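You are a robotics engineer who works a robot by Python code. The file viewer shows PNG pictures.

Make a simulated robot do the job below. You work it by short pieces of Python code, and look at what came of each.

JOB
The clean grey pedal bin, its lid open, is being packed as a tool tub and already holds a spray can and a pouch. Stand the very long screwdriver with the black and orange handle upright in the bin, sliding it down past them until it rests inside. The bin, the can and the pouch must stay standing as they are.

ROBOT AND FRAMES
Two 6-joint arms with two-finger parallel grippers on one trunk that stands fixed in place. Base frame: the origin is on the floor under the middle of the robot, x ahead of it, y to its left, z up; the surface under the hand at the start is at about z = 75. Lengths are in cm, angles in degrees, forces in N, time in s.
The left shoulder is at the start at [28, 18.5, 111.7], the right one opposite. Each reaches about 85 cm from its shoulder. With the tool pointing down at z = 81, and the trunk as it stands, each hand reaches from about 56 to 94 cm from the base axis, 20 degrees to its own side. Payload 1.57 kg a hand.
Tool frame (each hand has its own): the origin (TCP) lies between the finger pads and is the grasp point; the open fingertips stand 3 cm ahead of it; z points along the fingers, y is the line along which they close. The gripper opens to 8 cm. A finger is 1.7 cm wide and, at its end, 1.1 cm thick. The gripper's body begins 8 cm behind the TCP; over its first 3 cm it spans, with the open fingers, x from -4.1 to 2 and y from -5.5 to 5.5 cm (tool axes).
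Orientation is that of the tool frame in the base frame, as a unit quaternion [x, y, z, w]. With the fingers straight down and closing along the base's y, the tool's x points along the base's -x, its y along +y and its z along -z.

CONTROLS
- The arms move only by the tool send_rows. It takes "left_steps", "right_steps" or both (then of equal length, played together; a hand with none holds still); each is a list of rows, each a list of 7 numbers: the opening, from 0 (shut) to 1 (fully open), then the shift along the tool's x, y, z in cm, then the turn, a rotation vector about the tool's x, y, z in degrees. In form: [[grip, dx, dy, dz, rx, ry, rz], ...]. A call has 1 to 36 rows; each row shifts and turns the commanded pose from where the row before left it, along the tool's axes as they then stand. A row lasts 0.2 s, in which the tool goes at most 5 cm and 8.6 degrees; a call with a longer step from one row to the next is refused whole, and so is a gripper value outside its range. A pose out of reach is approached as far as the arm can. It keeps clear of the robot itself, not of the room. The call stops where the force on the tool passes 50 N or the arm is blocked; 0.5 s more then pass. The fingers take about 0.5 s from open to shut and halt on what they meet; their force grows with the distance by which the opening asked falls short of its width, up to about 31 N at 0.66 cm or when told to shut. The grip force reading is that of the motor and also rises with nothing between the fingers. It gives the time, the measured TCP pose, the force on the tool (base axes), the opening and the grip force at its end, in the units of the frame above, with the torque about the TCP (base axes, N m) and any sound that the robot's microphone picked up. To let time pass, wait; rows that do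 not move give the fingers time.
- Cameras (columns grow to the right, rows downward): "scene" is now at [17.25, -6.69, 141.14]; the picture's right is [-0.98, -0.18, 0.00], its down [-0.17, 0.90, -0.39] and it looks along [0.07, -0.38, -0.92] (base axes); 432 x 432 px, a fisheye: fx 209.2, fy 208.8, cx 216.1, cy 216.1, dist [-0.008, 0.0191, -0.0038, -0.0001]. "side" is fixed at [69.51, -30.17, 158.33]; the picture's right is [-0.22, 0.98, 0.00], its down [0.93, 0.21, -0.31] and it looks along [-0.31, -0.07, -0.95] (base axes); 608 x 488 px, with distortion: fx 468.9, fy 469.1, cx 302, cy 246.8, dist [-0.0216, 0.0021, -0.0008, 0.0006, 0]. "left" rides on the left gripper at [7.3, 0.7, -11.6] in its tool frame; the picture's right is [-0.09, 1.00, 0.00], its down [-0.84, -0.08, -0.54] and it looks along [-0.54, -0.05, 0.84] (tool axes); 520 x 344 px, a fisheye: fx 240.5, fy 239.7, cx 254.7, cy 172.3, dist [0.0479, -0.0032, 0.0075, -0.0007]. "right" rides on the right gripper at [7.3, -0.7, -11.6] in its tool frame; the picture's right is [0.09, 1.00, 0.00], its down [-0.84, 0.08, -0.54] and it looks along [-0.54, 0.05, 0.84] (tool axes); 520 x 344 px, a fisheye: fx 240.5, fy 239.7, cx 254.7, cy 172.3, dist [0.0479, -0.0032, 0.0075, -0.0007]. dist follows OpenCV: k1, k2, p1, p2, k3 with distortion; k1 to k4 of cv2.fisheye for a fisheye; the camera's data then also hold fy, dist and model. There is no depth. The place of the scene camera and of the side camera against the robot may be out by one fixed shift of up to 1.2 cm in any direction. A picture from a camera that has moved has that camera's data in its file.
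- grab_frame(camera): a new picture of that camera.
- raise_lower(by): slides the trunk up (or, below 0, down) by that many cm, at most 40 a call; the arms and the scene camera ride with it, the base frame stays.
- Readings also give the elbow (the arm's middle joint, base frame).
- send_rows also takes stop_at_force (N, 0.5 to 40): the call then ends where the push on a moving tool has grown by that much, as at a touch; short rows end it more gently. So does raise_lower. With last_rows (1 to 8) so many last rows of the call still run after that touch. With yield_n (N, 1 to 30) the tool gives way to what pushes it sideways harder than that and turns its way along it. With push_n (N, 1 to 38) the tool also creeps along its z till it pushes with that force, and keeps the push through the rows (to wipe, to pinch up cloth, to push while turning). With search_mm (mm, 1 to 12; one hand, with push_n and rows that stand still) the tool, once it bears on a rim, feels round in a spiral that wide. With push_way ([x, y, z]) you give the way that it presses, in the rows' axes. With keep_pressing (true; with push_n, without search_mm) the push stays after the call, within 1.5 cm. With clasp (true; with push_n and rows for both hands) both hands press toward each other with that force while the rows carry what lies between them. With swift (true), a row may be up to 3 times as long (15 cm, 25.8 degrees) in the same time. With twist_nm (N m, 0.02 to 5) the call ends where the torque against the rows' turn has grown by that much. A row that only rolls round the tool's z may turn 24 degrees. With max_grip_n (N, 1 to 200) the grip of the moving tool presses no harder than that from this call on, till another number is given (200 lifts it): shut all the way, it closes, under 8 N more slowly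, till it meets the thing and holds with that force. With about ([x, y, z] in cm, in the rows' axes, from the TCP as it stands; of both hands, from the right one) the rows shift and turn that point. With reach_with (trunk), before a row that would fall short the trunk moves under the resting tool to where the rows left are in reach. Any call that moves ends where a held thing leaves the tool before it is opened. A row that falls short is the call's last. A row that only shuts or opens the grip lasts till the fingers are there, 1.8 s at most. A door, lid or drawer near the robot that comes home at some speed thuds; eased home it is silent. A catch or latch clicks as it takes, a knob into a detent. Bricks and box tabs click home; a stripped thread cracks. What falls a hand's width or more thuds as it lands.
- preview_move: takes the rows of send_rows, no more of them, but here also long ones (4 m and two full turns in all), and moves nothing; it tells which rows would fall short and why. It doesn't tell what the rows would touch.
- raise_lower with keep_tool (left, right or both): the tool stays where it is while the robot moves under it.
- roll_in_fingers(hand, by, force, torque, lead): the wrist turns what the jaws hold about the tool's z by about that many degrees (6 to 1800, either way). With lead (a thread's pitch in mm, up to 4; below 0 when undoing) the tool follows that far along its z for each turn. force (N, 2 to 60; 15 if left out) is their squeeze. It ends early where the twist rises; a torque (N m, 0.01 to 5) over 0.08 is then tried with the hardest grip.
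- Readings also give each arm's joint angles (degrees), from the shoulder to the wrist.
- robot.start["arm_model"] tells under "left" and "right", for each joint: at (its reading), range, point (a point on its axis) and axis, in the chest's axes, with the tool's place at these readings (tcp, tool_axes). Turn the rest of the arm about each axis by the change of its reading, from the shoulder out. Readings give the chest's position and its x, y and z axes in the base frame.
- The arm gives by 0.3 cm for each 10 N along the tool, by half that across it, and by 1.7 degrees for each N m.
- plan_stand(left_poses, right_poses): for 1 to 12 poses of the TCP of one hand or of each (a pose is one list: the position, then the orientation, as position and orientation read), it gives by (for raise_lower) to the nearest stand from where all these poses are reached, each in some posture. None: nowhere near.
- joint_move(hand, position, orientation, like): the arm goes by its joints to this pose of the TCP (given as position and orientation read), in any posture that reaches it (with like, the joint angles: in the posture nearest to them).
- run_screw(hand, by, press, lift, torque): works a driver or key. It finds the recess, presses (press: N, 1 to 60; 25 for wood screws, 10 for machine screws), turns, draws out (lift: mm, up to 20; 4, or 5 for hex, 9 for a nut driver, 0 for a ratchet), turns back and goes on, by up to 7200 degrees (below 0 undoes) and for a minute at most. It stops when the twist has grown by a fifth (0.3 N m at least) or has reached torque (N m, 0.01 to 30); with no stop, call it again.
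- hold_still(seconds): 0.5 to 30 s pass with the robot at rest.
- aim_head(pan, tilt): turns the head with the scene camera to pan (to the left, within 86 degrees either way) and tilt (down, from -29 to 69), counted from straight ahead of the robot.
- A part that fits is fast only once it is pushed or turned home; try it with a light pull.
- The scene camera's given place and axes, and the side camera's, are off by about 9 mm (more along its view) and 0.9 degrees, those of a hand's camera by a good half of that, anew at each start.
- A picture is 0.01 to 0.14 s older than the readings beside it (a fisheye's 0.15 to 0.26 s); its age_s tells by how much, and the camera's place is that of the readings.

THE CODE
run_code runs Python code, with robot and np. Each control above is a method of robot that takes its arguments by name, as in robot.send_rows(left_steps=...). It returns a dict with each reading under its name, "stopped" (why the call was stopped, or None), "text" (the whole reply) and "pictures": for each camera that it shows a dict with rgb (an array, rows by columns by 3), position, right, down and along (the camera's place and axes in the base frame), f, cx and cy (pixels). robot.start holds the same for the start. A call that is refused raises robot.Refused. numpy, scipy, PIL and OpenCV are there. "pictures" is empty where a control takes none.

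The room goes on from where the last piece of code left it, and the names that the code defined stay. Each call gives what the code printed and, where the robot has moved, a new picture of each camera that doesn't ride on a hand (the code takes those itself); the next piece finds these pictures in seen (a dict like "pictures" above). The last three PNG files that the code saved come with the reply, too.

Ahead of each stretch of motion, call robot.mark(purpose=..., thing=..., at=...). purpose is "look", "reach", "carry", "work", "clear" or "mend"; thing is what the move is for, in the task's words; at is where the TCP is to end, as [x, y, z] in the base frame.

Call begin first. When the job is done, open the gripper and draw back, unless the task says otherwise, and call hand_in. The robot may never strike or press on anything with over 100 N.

Request:
begin()

```text
The code runs in /workdir/runs/start0.
time: 0.0
left_position: [46.61, -4.41, 99.02]
left_orientation: [0.0, 1.0, -0.001, 0.001]
left_force: [-0.2, -0.1, 0.7]
left_torque: [-0.03, 0.04, 0.0]
left_grip_width: 8.01
left_finger_force: 0.0
left_joint angles: [-51.1, 11.2, 0.0, 133.6, 0.0, 35.1, 51.1]
left_elbow: [34.29, 10.88, 143.37]
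right_position: [28.78, -56.51, 104.64]
right_orientation: [0.0, 1.0, 0.0, 0.0]
right_force: [0.3, 0.3, -0.2]
right_torque: [0.0, 0.06, -0.01]
right_grip_width: 8.0
right_finger_force: 0.1
right_joint angles: [88.8, 16.7, 0.0, 111.0, -0.1, 52.2, -88.7]
right_elbow: [28.32, -31.58, 141.87]
trunk travel left (down, up): [-71.2, 27.8]
chest position: [28.07, -0.03, 111.68]
chest axes: [[1.0, -0.0004, -0.0001], [0.0004, 1.0, 0.0001], [0.0001, -0.0001, 1.0]]
head pan, tilt: [-79.4, 67.0]
at 0 s; pictures: scene, side
```

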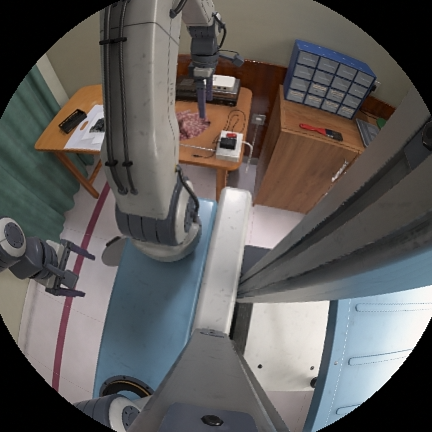

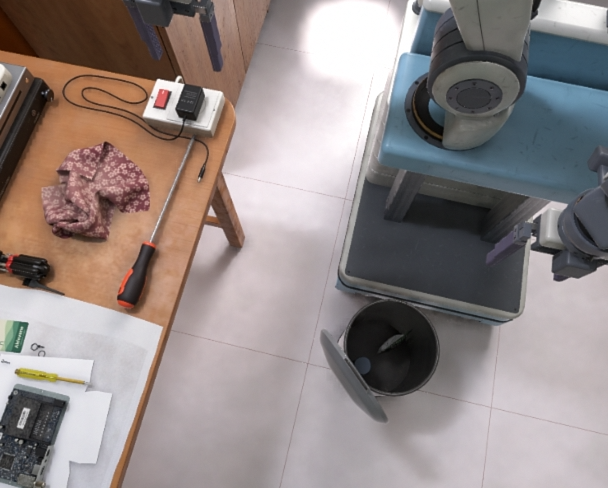

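```python
from PIL import Image
import cv2, json
st=robot.start
print(st.keys())
for k,v in st.items():
    if k not in('pictures','text'): print(k,v)
for k,p in st['pictures'].items():
    print(k,{a:b for a,b in p.items() if a!='rgb'})
def save(p,name,box=None,s=2):
    a=p['rgb'] if isinstance(p,dict) else p
    im=Image.fromarray(np.asarray(a).astype(np.uint8))
    if box: im=im.crop(box)
    im=im.resize((int(im.width*s),int(im.height*s)),Image.LANCZOS)
    im.save(name)
L0=robot.grab_frame(camera='left'); R0=robot.grab_frame(camera='right')
print(L0.keys()); print(L0['text'])
save(st['pictures']['side'],'a.png',None,2)
save(L0['pictures']['left'],'b.png');save(R0['pictures']['right'],'c.png')
```

```text
dict_keys(['stopped', 'text', 'time', 'left_position', 'left_orientation', 'left_force', 'left_torque', 'left_grip_width', 'left_finger_force', 'left_joint angles', 'left_elbow', 'right_position', 'right_orientation', 'right_force', 'right_torque', 'right_grip_width', 'right_finger_force', 'right_joint angles', 'right_elbow', 'trunk travel left (down, up)', 'chest position', 'chest axes', 'head pan, tilt', 'pictures', 'arm_model'])
stopped None
time 0.0
left_position [46.61, -4.41, 99.02]
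left_orientation [0.0, 1.0, -0.001, 0.001]
left_force [-0.2, -0.1, 0.7]
left_torque [-0.03, 0.04, 0.0]
left_grip_width 8.01
left_finger_force 0.0
left_joint angles [-51.1, 11.2, 0.0, 133.6, 0.0, 35.1, 51.1]
left_elbow [34.29, 10.88, 143.37]
right_position [28.78, -56.51, 104.64]
right_orientation [0.0, 1.0, 0.0, 0.0]
right_force [0.3, 0.3, -0.2]
right_torque [0.0, 0.06, -0.01]
right_grip_width 8.0
right_finger_force 0.1
right_joint angles [88.8, 16.7, 0.0, 111.0, -0.1, 52.2, -88.7]
right_elbow [28.32, -31.58, 141.87]
trunk travel left (down, up) [-71.2, 27.8]
chest position [28.07, -0.03, 111.68]
chest axes [[1.0, -0.0004, -0.0001], [0.0004, 1.0, 0.0001], [0.0001, -0.0001, 1.0]]
head pan, tilt [-79.4, 67.0]
arm_model {'left': {'at': [-51.1, 11.25, 0.0, 133.62, 0.01, 35.13, 51.06], 'range': [[-112.0, 112.0], [-18.0, 155.0], [0.0, 0.0], [2.0, 147.0], [-164.0, 164.0], [-115.0, 115.0], [-172.0, 172.0]], 'point': [[-0.01, 18.51, -9.99], [-0.01, 18.51, 0.01], [1.2, 17.01, 9.68], [6.2, 10.81, 31.55], [11.39, 4.38, 25.96], [18.56, -4.5, 9.76], [18.56, -4.5, 2.76]], 'axis': [[-0.0001, 0.0001, 1.0], [0.7782, 0.628, 0.0], [0.0, 0.0, 0.0], [0.7782, 0.628, 0.0], [-0.3614, 0.4479, 0.8178], [0.7781, 0.6281, -0.0001], [0.0001, 0.0001, 1.0]], 'slides': [False, False, False, False, False, False, False], 'tcp': [18.55, -4.5, -12.74], 'tool_axes': [[-1.0, 0.0005, 0.0001], [0.0005, 1.0, -0.0001], [-0.0001, -0.0001, -1.0]]}, 'right': {'at': [88.76, 16.73, 0.0, 111.04, -0.09, 52.22, -88.71], 'range': [[-112.0, 112.0], [-18.0, 155.0], [0.0, 0.0], [2.0, 147.0], [-164.0, 164.0], [-115.0, 115.0], [-172.0, 172.0]], 'point': [[-0.01, -18.49, -9.99], [-0.01, -18.49, 0.01], [0.05, -21.33, 9.45], [0.27, -31.34, 30.46], [0.47, -40.89, 27.56], [0.81, -56.55, 15.42], [0.81, -56.55, 8.42]], 'axis': [[0.0001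, -0.0001, -1.0], [0.9998, 0.0216, 0.0001], [0.0, 0.0, 0.0], [0.9998, 0.0216, 0.0001], [0.0171, -0.7903, -0.6124], [0.9997, 0.0225, -0.0012], [-0.0012, -0.0003, -1.0]], 'slides': [False, False, False, False, False, False, False], 'tcp': [0.79, -56.55, -7.08], 'tool_axes': [[-1.0, 0.0, 0.0012], [0.0, 1.0, -0.0003], [-0.0012, -0.0003, -1.0]]}}
scene {'position': array([ 17.25,  -6.69, 141.14]), 'right': array([-0.9831, -0.1831,  0.    ]), 'down': array([-0.1685,  0.9048, -0.3911]), 'along': array([ 0.0715, -0.3845, -0.9204]), 'f': 209.2, 'cx': 216.1, 'cy': 216.1, 'fy': 208.8, 'dist': array([-0.008 ,  0.0191, -0.0038, -0.0001]), 'model': 'fisheye', 'age_s': 0.162}
right {'position': array([ 21.56, -57.21, 116.3 ]), 'right': array([-0.091 ,  0.9959,  0.0011]), 'down': array([0.8381, 0.076 , 0.5401]), 'along': array([ 0.5377,  0.0501, -0.8416]), 'f': 240.5, 'cx': 254.7, 'cy': 172.3, 'fy': 239.7, 'dist': array([ 0.0479, -0.0032,  0.0075, -0.0007]), 'model': 'fisheye', 'age_s': 0.244}
left {'position': array([ 39.31,  -3.88, 110.59]), 'right': array([9.270e-02, 9.957e-01, 7.000e-04]), 'down': array([ 0.8369, -0.0782,  0.5417]), 'along': array([ 0.5395, -0.0495, -0.8405]), 'f': 240.5, 'cx': 254.7, 'cy': 172.3, 'fy': 239.7, 'dist': array([ 0.0479, -0.0032,  0.0075, -0.0007]), 'model': 'fisheye', 'age_s': 0.202}
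side {'position': array([ 69.51, -30.17, 158.33]), 'right': array([-0.2194,  0.9756,  0.    ]), 'down': array([ 0.9263,  0.2083, -0.3139]), 'along': array([-0.3062, -0.0689, -0.9495]), 'f': 468.9, 'cx': 302.0, 'cy': 246.8, 'fy': 469.1, 'dist': array([-0.0216,  0.0021, -0.0008,  0.0006,  0.    ]), 'model': 'radial', 'age_s': 0.096}
dict_keys(['stopped', 'text', 'taken', 'pictures'])
taken
at 0 s; pictures: a.png, b.png, c.png
```

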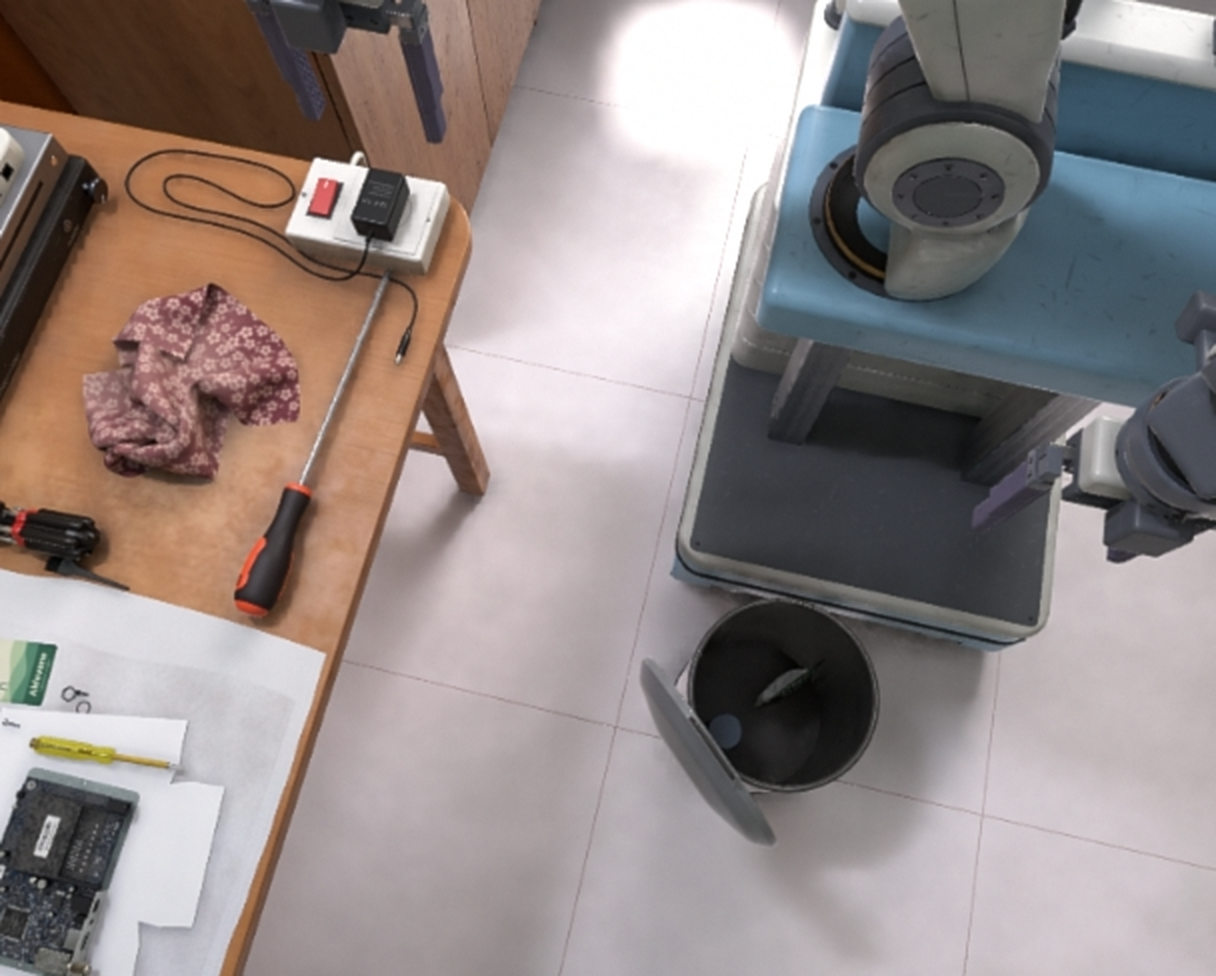

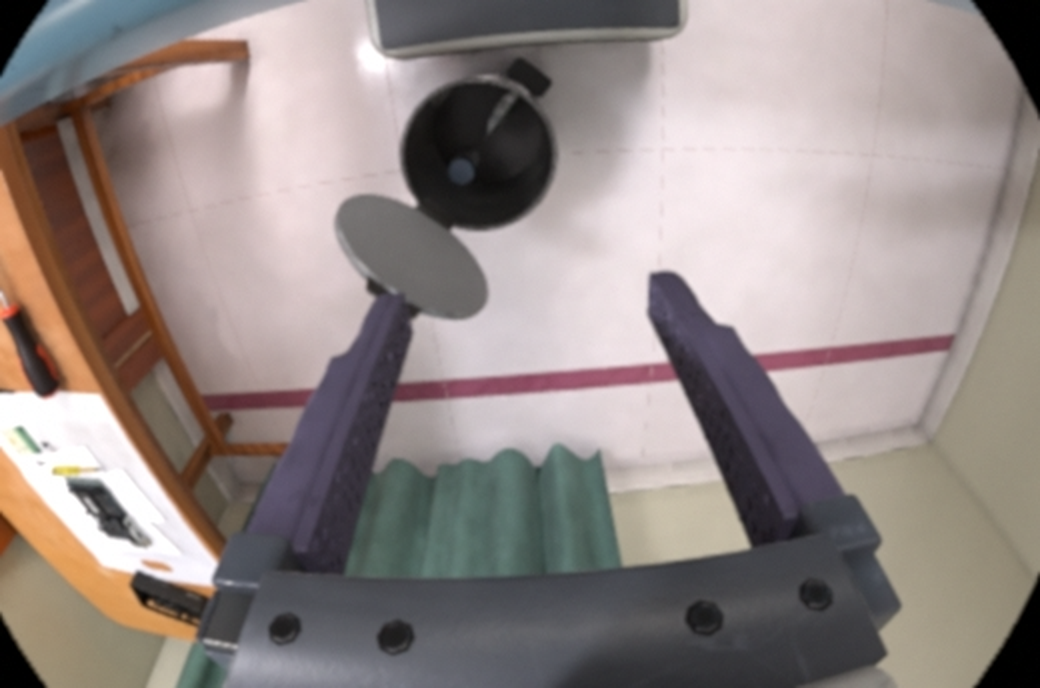

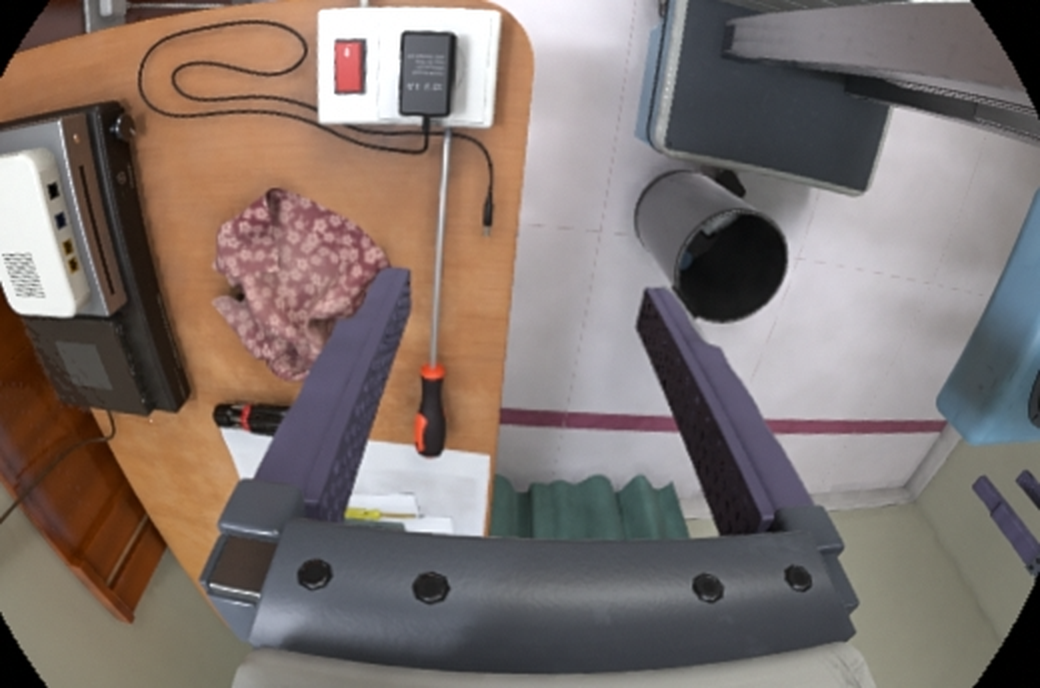

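```python
from scipy.spatial.transform import Rotation as Rot
from scipy.optimize import least_squares
def K(p): return np.array([[p['f'],0,p['cx']],[0,p.get('fy',p['f']),p['cy']],[0,0,1.]])
def Rm(p): return np.stack([p['right'],p['down'],p['along']],1)
def ray(p,u,v):
    pt=np.array([[[u,v]]],float)
    if p['model']=='fisheye':
        xd=(u-p['cx'])/p['f']; yd=(v-p['cy'])/p['fy']; td=np.hypot(xd,yd); t=td; k=p['dist']
        for i in range(30):
            t=td/(1+k[0]*t**2+k[1]*t**4+k[2]*t**6+k[3]*t**8)
        d=np.array([np.sin(t)*xd/max(td,1e-9),np.sin(t)*yd/max(td,1e-9),np.cos(t)])
    else:
        x=cv2.undistortPoints(pt,K(p),np.array(p['dist']))[0,0]; d=np.array([x[0],x[1],1.])
    d=Rm(p)@d
    return np.array(p['position'],float),d/np.linalg.norm(d)
def proj(p,X):
    X=np.atleast_2d(X).astype(float); c=(X-p['position'])@Rm(p)
    if p['model']=='fisheye':
        r=np.hypot(c[:,0],c[:,1]); t=np.arctan2(r,c[:,2]);k=p['dist']
        td=t*(1+k[0]*t**2+k[1]*t**4+k[2]*t**6+k[3]*t**8)
        return np.stack([p['cx']+p['f']*td*c[:,0]/np.maximum(r,1e-9),p['cy']+p['fy']*td*c[:,1]/np.maximum(r,1e-9)],1)
    return cv2.projectPoints(c,np.zeros(3),np.zeros(3),K(p),np.array(p['dist']))[0][:,0]
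def atz(p,u,v,z):
    o,d=ray(p,u,v); return o+d*(z-o[2])/d[2]
def tri(*obs):
    A=np.zeros((3,3));b=np.zeros(3);rs=[]
    for p,u,v in obs:
        o,d=ray(p,u,v);M=np.eye(3)-np.outer(d,d);A+=M;b+=M@o;rs.append((o,M))
    X=np.linalg.solve(A,b)
    return X,[round(float(np.linalg.norm(M@(X-o))),2) for o,M in rs]
np.set_printoptions(precision=2,suppress=True)
S0=st['pictures']['side'];C0=st['pictures']['scene'];l0=L0['pictures']['left'];r0=R0['pictures']['right']
def gam(p,g=0.5): return (255*(np.asarray(p['rgb'])/255.)**g)
save(gam(S0),'a.png',(310,280,460,430),6)
save(gam(l0),'b.png',(155,15,305,165),6)
save(gam(r0),'c.png',(290,60,410,180),7)
```

```text
at 0 s; pictures: a.png, b.png, c.png
```

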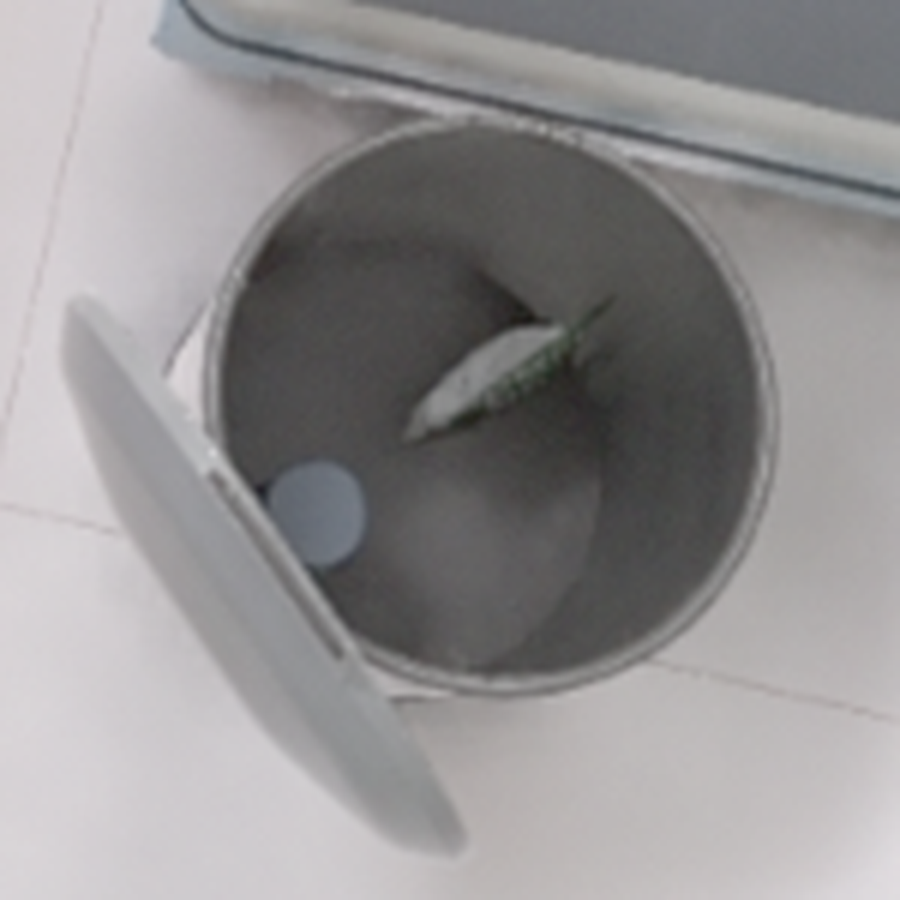

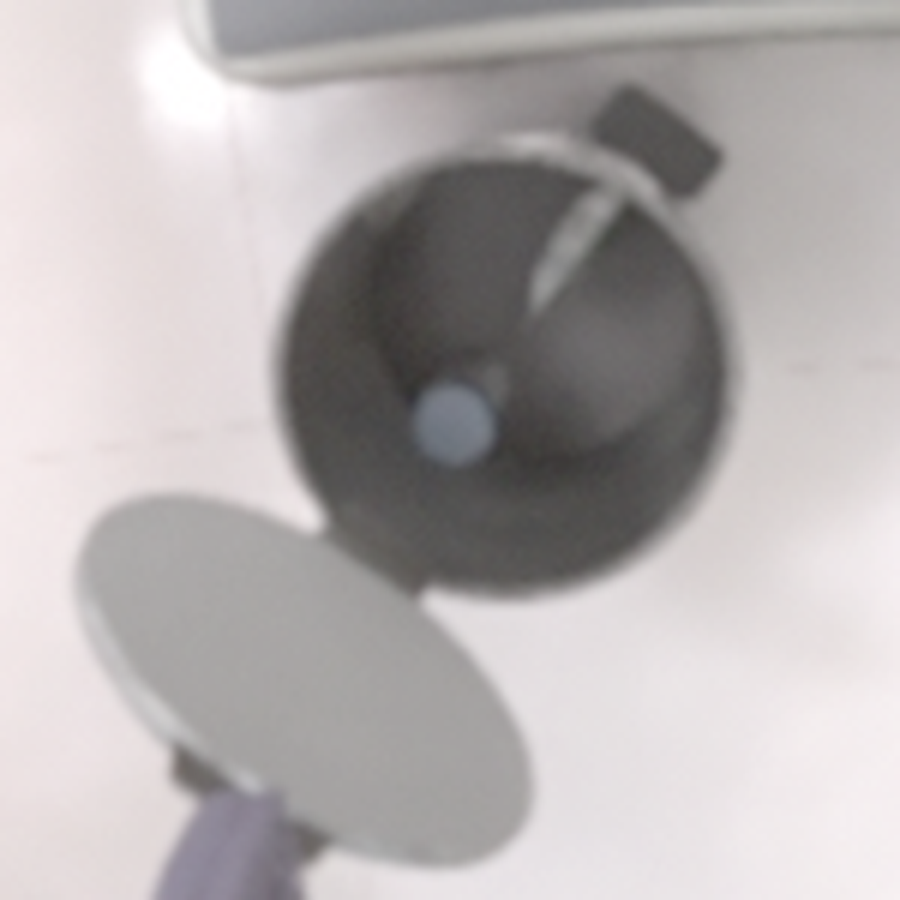

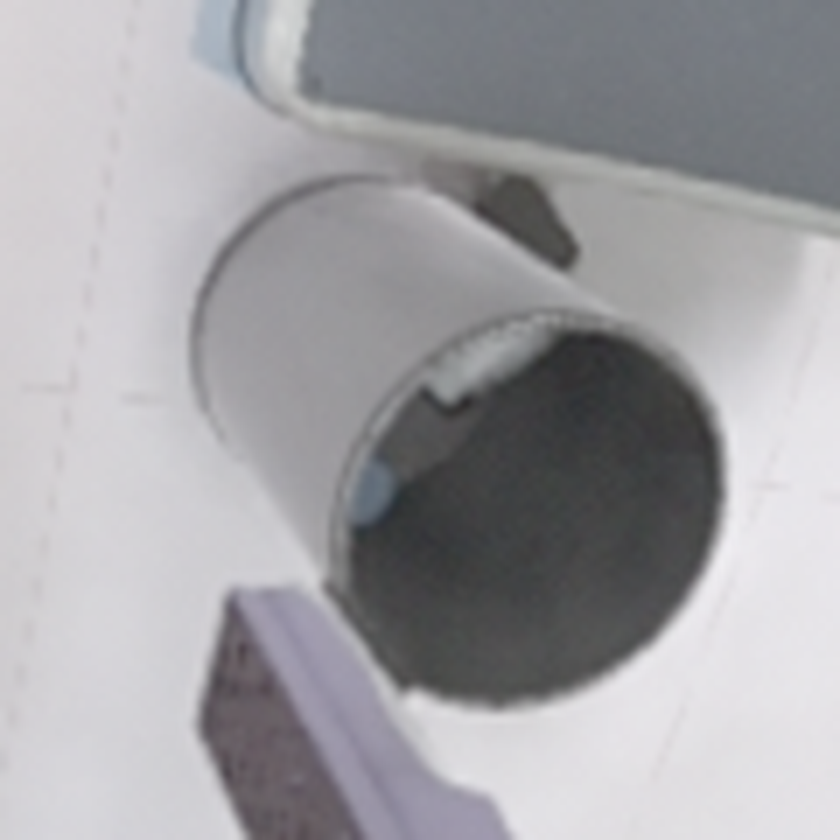

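```python
def px(X,Y,x0,y0,s): return (x0+X/s-0.5,y0+Y/s-0.5)
sS=lambda X,Y:(S0,*px(X,Y,310,280,6)); sL=lambda X,Y:(l0,*px(X,Y,155,15,6)); sR=lambda X,Y:(r0,*px(X,Y,290,60,7))
rim=[sS(*a) for a in [(490,113),(778,420),(510,697),(203,400),(290,200),(690,200),(700,620)]]+[sL(*a) for a in [(510,133),(742,370),(510,602),(270,370),(340,205),(680,530)]]+[sR(*a) for a in [(560,310),(727,490),(500,712),(330,540),(400,380),(670,640),(680,365)]]
def f(q):
    return [np.linalg.norm(atz(*o,q[2])[:2]-q[:2])-q[3] for o in rim]
r=least_squares(f,[50,-10,30,12]);print(r.x,r.fun)
print('can',tri(sS(317,515),sL(455,425),sR(362,492)))
print('pouch inner top',tri(sS(405,445),sL(530,325),sR(450,412)))
print('pouch outer top',tri(sS(615,298),sL(635,190)))
print('lid c',tri(sS(265,575),sL(305,680)))
print('hinge',tri(sS(210,470),sL(325,530),sR(330,585)),tri(sS(345,660),sL(425,590),sR(402,690)))
print('bottom',[atz(*sR(*a),0) for a in [(190,340),(250,215),(370,173),(215,430)]])
print('bottom in',[atz(*sS(*a),2) for a in [(380,240),(605,470),(540,620),(500,280),(280,260)]])
save(S0,'a.png',(90,115,250,325),5)
save(r0,'b.png',(160,45,290,245),5)
save(C0,'c.png',(110,10,290,190),5)
```

```text
[ 51.86 -10.48  35.14  12.38] [ 0.96  0.   -0.83  0.03  0.19  0.88 -0.5  -0.31  0.33  0.63 -0.63 -0.85
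  0.76  0.   -0.64 -0.15  0.27  0.38  0.17 -0.69]
can (array([ 56.87, -15.19,  20.81]), [0.78, 0.93, 0.26])
pouch inner top (array([ 51.78, -10.29,  18.16]), [1.35, 0.94, 0.62])
pouch outer top (array([43.67, -2.94, 22.73]), [0.78, 0.78])
lid c (array([ 61.93, -19.77,  50.67]), [0.53, 0.53])
hinge (array([ 57.91, -21.47,  34.9 ]), [1.29, 1.88, 0.72]) (array([ 63.37, -15.48,  35.17]), [0.68, 0.38, 0.44])
bottom [array([ 54.32, -22.51,   0.  ]), array([ 44.48, -19.93,   0.  ]), array([ 40.05, -11.71,   0.  ]), array([ 61.  , -19.19,   0.  ])]
bottom in [array([ 38.87, -12.8 ,   2.  ]), array([48.58,  1.34,  2.  ]), array([57.13, -0.87,  2.  ]), array([39.61, -5.91,  2.  ]), array([ 41.19, -18.03,   2.  ])]
at 0 s; pictures: a.png, b.png, c.png
```

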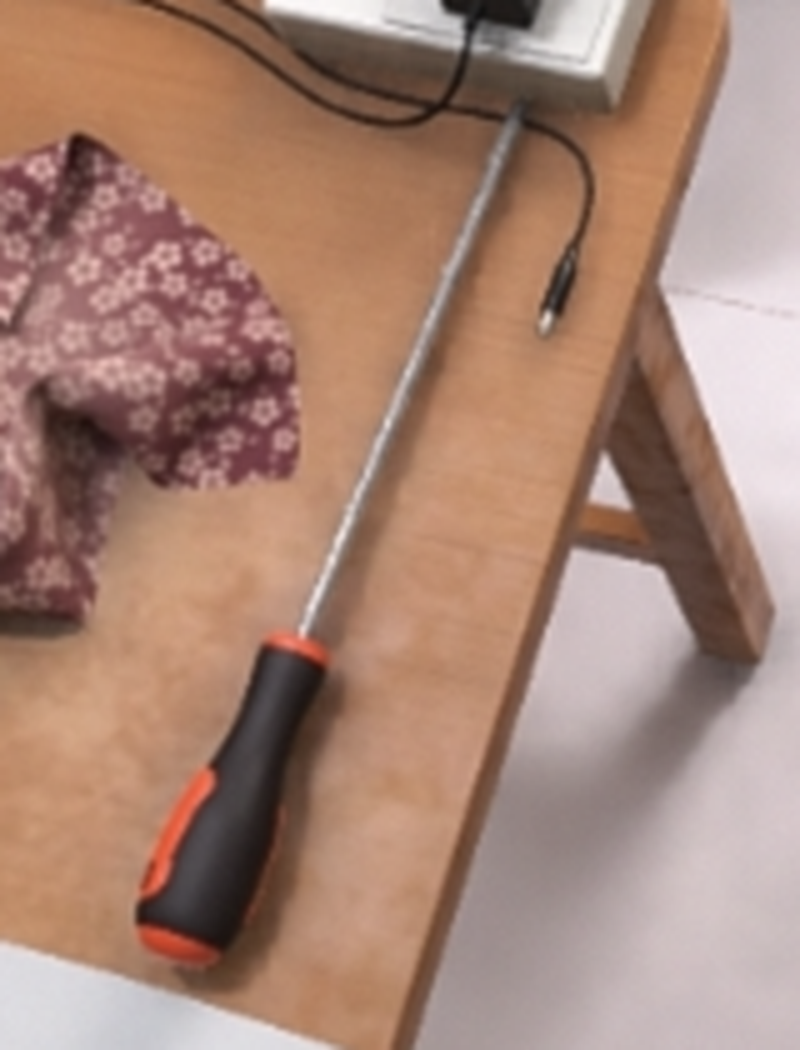

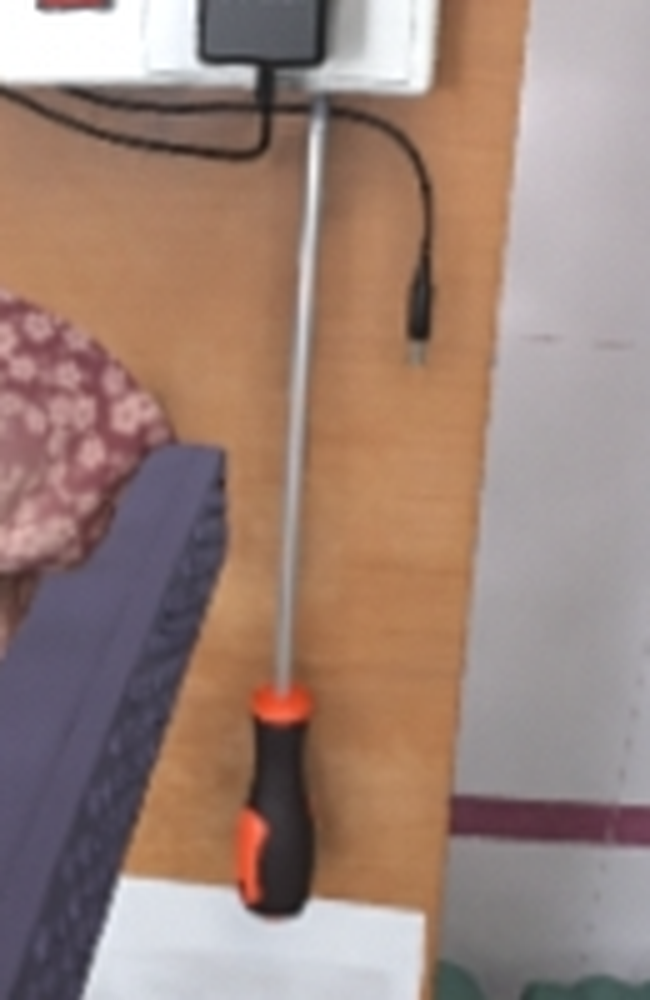

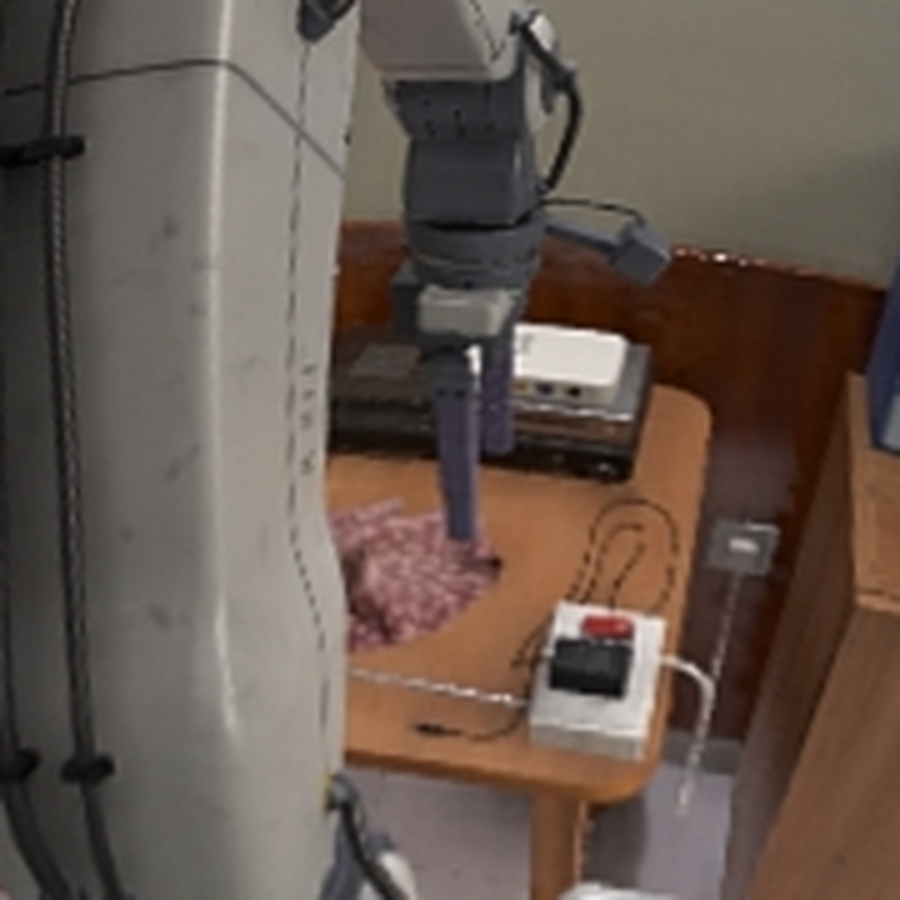

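```python
tS=lambda X,Y:(S0,*px(X,Y,90,115,5)); tR=lambda X,Y:(r0,*px(X,Y,160,45,5)); tC=lambda X,Y:(C0,*px(X,Y,110,10,5))
tL=lambda X,Y:(l0,*px(X,Y,0,0,2))
print('collar',tri(tS(302,640),tR(283,695)),tri(tS(302,640),tR(283,695),tL(9,310)))
print('end',tri(tS(172,955),tR(272,912)),tri(tS(172,955),tR(272,912),tL(50,392)))
print('tip',tri(tS(522,100),tR(320,92)))
print('plug',tri(tS(543,338),tR(416,365),tC(405,727)))
print('paper corner',tri((S0,*px(326,654,0,0,2)),tR(425,912)))
for z in (75,76,77,78):
    print(z,atz(*tS(302,640),z),atz(*tR(283,695),z),atz(*tS(172,955),z),atz(*tR(272,912),z),atz(*tS(522,100),z),atz(*tR(320,92),z))
def avg(cam,n=6):
    ps=[robot.grab_frame(camera=cam)['pictures'][cam] for i in range(n)]
    p=dict(ps[-1]);p['rgb']=np.mean([np.asarray(q['rgb'],float) for q in ps],0);return p
save(S0,'a.png',(170,115,220,165),16)
save(r0,'b.png',(200,45,250,95),16)
save(l0,'c.png',(0,120,80,220),8)
```

```text
collar (array([ 48.99, -62.48,  78.7 ]), [0.33, 0.33]) (array([ 49.74, -62.5 ,  77.57]), [1.14, 0.2, 1.08])
end (array([ 60.93, -63.08,  78.89]), [0.39, 0.39]) (array([ 61.53, -63.08,  77.94]), [0.96, 0.27, 0.77])
tip (array([ 26.29, -61.38,  79.2 ]), [0.04, 0.04])
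plug (array([ 35.9 , -57.67,  77.79]), [0.68, 0.54, 1.12])
paper corner (array([ 62.64, -56.22,  76.51]), [0.43, 0.43])
75 [ 48.1  -64.34  75.  ] [ 51.51 -62.65  75.  ] [ 60.58 -65.13  75.  ] [ 64.77 -63.28  75.  ] [ 23.98 -62.99  75.  ] [ 26.84 -61.89  75.  ]
76 [ 48.35 -63.93  76.  ] [ 50.78 -62.51  76.  ] [ 60.69 -64.71  76.  ] [ 63.72 -63.13  76.  ] [ 24.53 -62.6   76.  ] [ 26.71 -61.77  76.  ]
77 [ 48.61 -63.52  77.  ] [ 50.06 -62.38  77.  ] [ 60.79 -64.29  77.  ] [ 62.68 -62.98  77.  ] [ 25.07 -62.21  77.  ] [ 26.58 -61.66  77.  ]
78 [ 48.87 -63.11  78.  ] [ 49.33 -62.25  78.  ] [ 60.9  -63.87  78.  ] [ 61.63 -62.83  78.  ] [ 25.62 -61.81  78.  ] [ 26.45 -61.55  78.  ]
at 0 s; pictures: a.png, b.png, c.png
```

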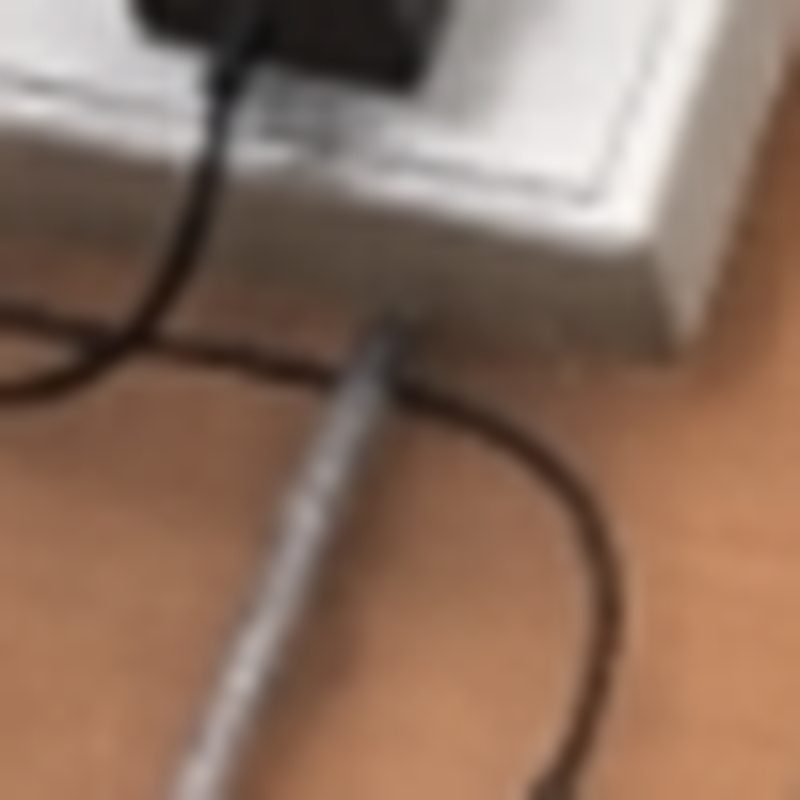

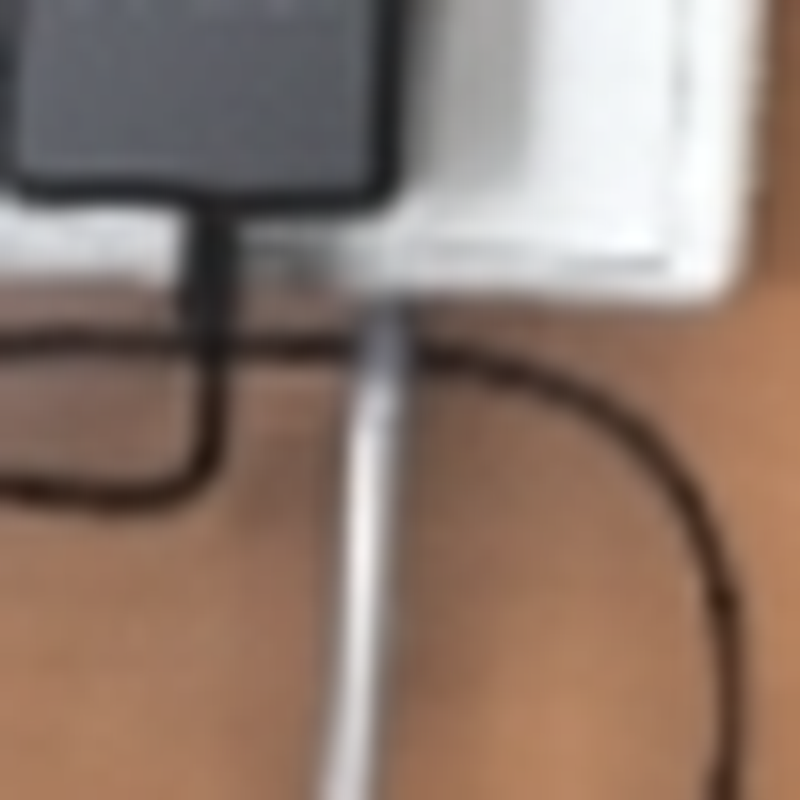

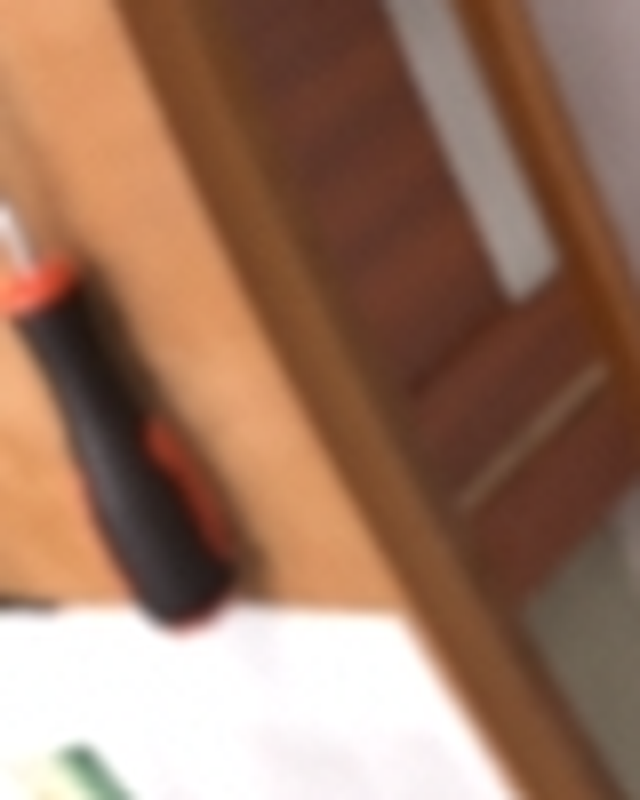

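```python
AM=st['arm_model']
def fk(q,hand='right',cz=111.68,pts=False):
    m=AM[hand];R=np.eye(3);t=np.zeros(3);P=[]
    for i in range(7):
        ax=np.array(m['axis'][i]);p=np.array(m['point'][i]);P.append(R@p+t)
        if np.linalg.norm(ax)<.5: continue
        Ri=Rot.from_rotvec(ax/np.linalg.norm(ax)*np.radians(q[i]-m['at'][i])).as_matrix()
        t=t+R@(p-Ri@p);R=R@Ri
    c=np.array([28.07,-0.03,cz])
    pos=R@np.array(m['tcp'])+t+c;Rt=R@np.array(m['tool_axes']).T
    return (pos,Rt,np.array(P)+c) if pts else (pos,Rt)
def ik(pos,R,q0,hand='right',cz=111.68):
    idx=[0,1,3,4,5,6];q0=np.array(q0,float)
    def f(x):
        q=q0.copy();q[idx]=x;p,Rt=fk(q,hand,cz)
        return np.r_[p-pos,20*Rot.from_matrix(Rt@R.T).as_rotvec(),1e-4*(x-q0[idx])]
    r=least_squares(f,q0[idx]);q=q0.copy();q[idx]=r.x
    return q,np.linalg.norm(r.fun[:6])
Rd=np.diag([-1.,1,-1])
def Rz(a): return Rot.from_euler('z',a,degrees=True).as_matrix()
def Ry(a): return Rot.from_euler('y',a,degrees=True).as_matrix()
def Rx(a): return Rot.from_euler('x',a,degrees=True).as_matrix()
def quat(R): return Rot.from_matrix(R).as_quat().tolist()
for tilt in (20,25,30,35):
  for cz in (111.68,102,97):
    Rg=Rz(-2.5)@Ry(tilt)@Rd
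    c=np.array([57.3,-62.9,76.9]);pg=c-2.0*Rg[:,2]
    print(tilt,cz,pg,*ik(pg,Rg,[47,70,0,30,0,80,-47],cz=cz))
Rg=Rz(-2.5)@Ry(30)@Rd;pg=c-2*Rg[:,2]
for cz in (111.68,100,90,80,70):
  for z,al,rad in ((72,55,6),(35,49,9.2)):
    Rp=Rz(47)@Ry(-al)@Rd;pp=np.array([51.9+rad*.68,-10.5+rad*.73,z])
    q,e=ik(pp,Rp,[-9,100,0,100,30,-60,-60],cz=cz);print(cz,z,q,round(e,2),fk(q,cz=cz,pts=True)[2][[3,5]].ravel())
print(robot.plan_stand(right_poses=[list(pg)+quat(Rg)])['text'])
# chest platform corners / base
print('platform corner',atz(S0,381,150,100),atz(S0,402,53,100),atz(C0,95,390,100),atz(C0,125,240,100))
print('base corner',tri((S0,340,277),(l0,191,26),(r0,326,73)),tri((S0,521,318),(l0,342,17),(r0,433,96)))
```

```text
20 111.68 [ 57.98 -62.93  78.78] [ 49.96  79.08   0.    47.49 -15.77  68.03 -39.65] 2.4078254527723793e-06
20 102 [ 57.98 -62.93  78.78] [ 49.96  66.72   0.    53.98 -15.22  73.69 -41.32] 2.5943415293213123e-06
20 97 [ 57.98 -62.93  78.78] [ 49.96  61.91   0.    53.8  -14.9   78.52 -42.65] 2.412835472915642e-06
25 111.68 [ 58.14 -62.94  78.71] [ 48.56  84.75   0.    36.48 -18.17  77.35 -39.14] 8.449559756833537e-07
25 102 [ 58.14 -62.94  78.71] [ 48.56  71.23   0.    45.89 -17.93  81.25 -40.43] 1.6883916763827108e-06
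25 97 [ 58.14 -62.94  78.71] [ 48.56  66.34   0.    46.11 -17.77  85.69 -41.87] 1.5570857762438751e-06
30 111.68 [ 58.3  -62.94  78.63] [ 47.28  96.35   0.    13.11 -20.66  92.34 -41.68] 0.14743183954761055
30 102 [ 58.3  -62.94  78.63] [ 47.28  77.14   0.    35.12 -20.62  90.02 -40.69] 8.029740838685008e-07
30 97 [ 58.3  -62.94  78.63] [ 47.28  71.96   0.    36.19 -20.67  93.87 -42.14] 7.335647630132231e-07
35 111.68 [ 58.45 -62.95  78.54] [ 46.05  96.96   0.    13.1  -23.55  93.82 -40.64] 1.1664094636179354
35 102 [ 58.45 -62.95  78.54] [ 46.1   88.43   0.    13.11 -24.09 103.76 -44.17] 0.15647748588277025
35 97 [ 58.45 -62.95  78.54] [ 46.12  83.88   0.    13.11 -24.62 108.18 -46.13] 0.01695787958069152
111.68 72 [  4.04  89.42   0.   134.12 -39.66 -86.5  -32.44] 0.0 [ 60.87 -20.83 108.48  43.42 -19.61  84.9 ]
111.68 35 [ -9.34 156.57   0.    13.1  -43.8  -38.34   9.09] 1.9 [ 37.75 -16.92  80.13  46.36 -15.52  52.1 ]
100 72 [  4.04  67.5    0.   153.22 -39.81 -84.33 -30.64] 0.0 [ 59.7  -20.75 109.31  43.42 -19.61  84.9 ]
100 35 [ -7.13 124.62   0.    74.85 -32.33 -64.82 -13.64] 0.0 [ 52.9  -15.41  78.43  46.59 -16.21  49.76]
90 72 [  4.04  39.59   0.   163.74 -42.31 -71.17 -18.97] 0.0 [ 51.67 -20.18 113.08  43.42 -19.61  84.91]
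90 35 [ -7.12 107.53   0.   102.7  -30.23 -74.02 -19.61] 0.0 [ 58.09 -14.76  76.73  46.58 -16.21  49.76]
80 72 [  4.03   3.59   0.   163.86 -59.31 -47.8   13.2 ] 0.0 [ 33.64 -18.9  112.58  43.42 -19.61  84.91]
80 35 [ -7.12  91.64   0.   123.97 -29.58 -78.68 -22.37] 0.0 [ 60.55 -14.46  75.53  46.58 -16.21  49.76]
70 72 [   4.05  100.66    0.    232.73   72.3  -221.97   31.41] 0.0 [ 59.62 -20.75  60.45  43.42 -19.6   84.91]
70 35 [ -7.11  74.07   0.   141.15 -29.62 -78.35 -22.18] 0.0 [ 60.38 -14.48  75.62  46.58 -16.21  49.76]
by: None
platform corner [ 34.27 -26.7  100.  ] [ 17.04 -26.36 100.  ] [ 38.56  20.83 100.  ] [ 38.95 -14.66 100.  ]
base corner (array([ 33.  , -26.72,  19.72]), [1.23, 0.99, 0.73]) (array([33.39, 27.59, 20.84]), [0.76, 1.18, 0.53])
at 0 s; pictures: scene, side
```

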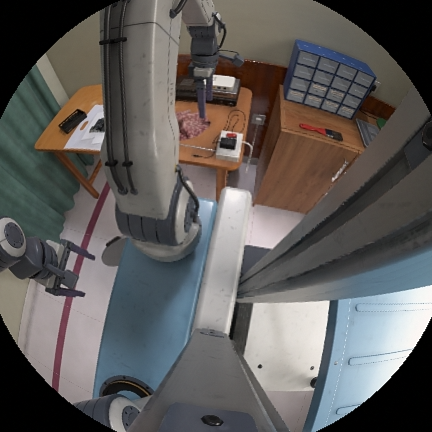

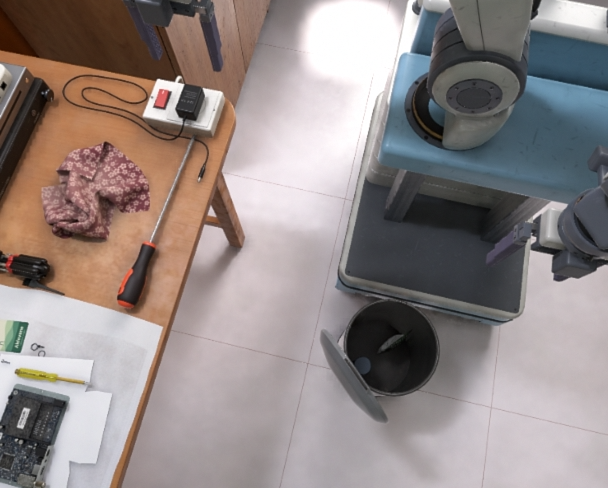

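```python
def cur(r,h): return np.array(r[h+'_position']),Rot.from_quat(r[h+'_orientation']).as_matrix()
def rows_from(p,R,poses,grips):
    out=[]
    if np.isscalar(grips): grips=[grips]*len(poses)
    for (p2,R2),g in zip(poses,grips):
        out.append([float(g)]+(R.T@(p2-p)).tolist()+np.degrees(Rot.from_matrix(R.T@R2).as_rotvec()).tolist());p,R=p2,R2
    return out
p0,R0_=cur(st,'right')
for tilt,roll in ((0,0),(10,0),(20,0),(25,0),(30,0),(30,-8),(35,-10),(40,-15)):
    Rg=Rz(-2.5)@Rx(roll)@Ry(tilt)@Rd;pg=c-2*Rg[:,2]
    print(tilt,roll,Rg[:,2],robot.plan_stand(right_poses=[list(pg)+quat(Rg)])['text'])
    print('   ',robot.preview_move(right_steps=rows_from(p0,R0_,[(pg+[0,0,10],Rg),(pg,Rg)],1))['text'])
for z,al,rad in ((72,55,6),(35,49,9.2)):
    Rp=Rz(47)@Ry(-al)@Rd;pp=np.array([51.9+rad*.68,-10.5+rad*.73,z])
    print(z,robot.plan_stand(right_poses=[list(pp)+quat(Rp)])['text'])
```

```text
0 0 [ 0.  0. -1.] by: -10.0
    every row is in reach
10 0 [-0.17  0.01 -0.98] by: -10.0
    every row is in reach
20 0 [-0.34  0.01 -0.94] by: -10.0
    every row is in reach
25 0 [-0.42  0.02 -0.91] by: None
    every row is in reach
30 0 [-0.5   0.02 -0.87] by: None
    every row is in reach
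30 -8 [-0.5  -0.1  -0.86] by: -10.0
    every row is in reach
35 -10 [-0.58 -0.12 -0.81] by: None
    every row is in reach
40 -15 [-0.65 -0.17 -0.74] by: None
    right hand would fall short: row 2 (row 2: the arm is stretched; short by 1.1 cm and 0.0 degrees; the last pose is in reach with the trunk moved by -5.0 cm; with reach_with the robot looks for a place from which the rows are in reach)
72 by: 0.0
35 by: -20.0
at 0 s; pictures: scene, side
```

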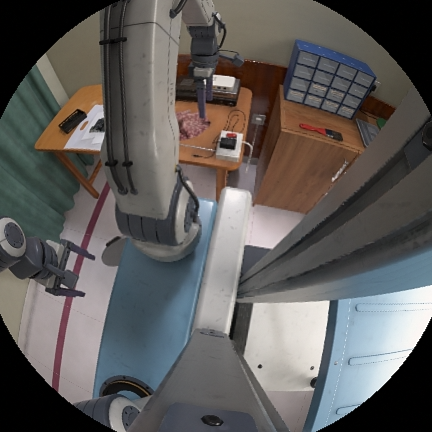

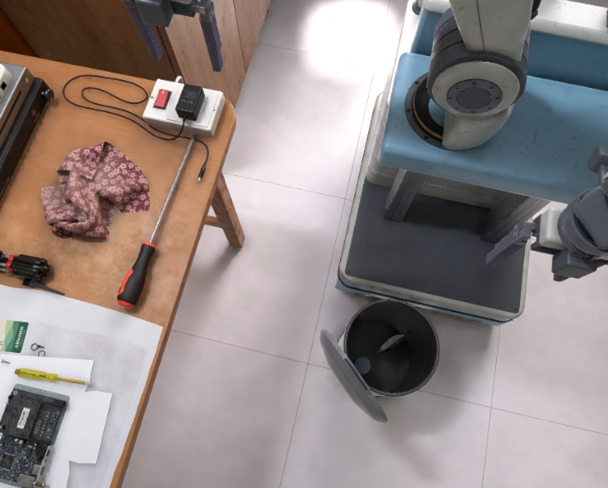

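```python
robot.mark(purpose='reach',thing='very long screwdriver with the black and orange handle',at=[58.3,-62.9,78.6])
r=robot.raise_lower(by=-10);print(r['text'])
def grab(c): return robot.grab_frame(camera=c)['pictures'][c]
l1=grab('left');r1=grab('right')
save(gam(l1),'a.png',(155,10,315,170),6);save(r1,'b.png')
from scipy.spatial.transform import Slerp
def ease(n): 
    t=np.arange(1,n+1)/n; return t*t*(3-2*t)
def line(p,R,p2,R2,n,e=True):
    s=ease(n) if e else np.arange(1,n+1)/n
    sl=Slerp([0,1],Rot.from_matrix([R,R2]))
    return [(p+(np.array(p2)-p)*t,sl(min(t,1)).as_matrix()) for t in s]
pr,Rr=cur(r,'right');pl,Rl=cur(r,'left')
Rg=Rz(-2.5)@Ry(30)@Rd
n=14
rr=rows_from(pr,Rr,line(pr,Rr,[57.5,-62.8,87.5],Rg,n),np.linspace(1,0.85,n))
ll=rows_from(pl,Rl,line(pl,Rl,[54,15,pl[2]],Rz(-15)@Rd,n),1)
print(robot.preview_move(right_steps=rr,left_steps=ll)['text'])
```

```text
time: 1.7
left_position: [46.47, -4.44, 89.09]
left_orientation: [0.001, 1.0, -0.001, 0.001]
left_force: [0.5, -0.4, -0.2]
left_torque: [-0.02, -0.01, 0.0]
left_grip_width: 8.01
left_finger_force: 0.0
left_joint angles: [-51.1, 11.1, 0.0, 133.5, 0.0, 35.4, 51.0]
left_elbow: [34.25, 11.21, 133.46]
right_position: [28.72, -56.49, 94.56]
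right_orientation: [0.0, 1.0, 0.0, 0.0]
right_force: [-0.3, 0.4, 0.6]
right_torque: [-0.02, -0.01, 0.01]
right_grip_width: 8.0
right_finger_force: 0.0
right_joint angles: [88.8, 16.7, 0.0, 111.0, -0.1, 52.3, -88.7]
right_elbow: [28.29, -31.07, 132.07]
trunk travel left (down, up): [-61.2, 37.8]
chest position: [28.06, 0.05, 101.78]
chest axes: [[1.0, 0.0, 0.0], [0.0, 1.0, 0.0001], [0.0, -0.0001, 1.0]]
head pan, tilt: [-79.4, 67.0]
every row is in reach
at 2 s; pictures: scene, side, a.png, b.png
```

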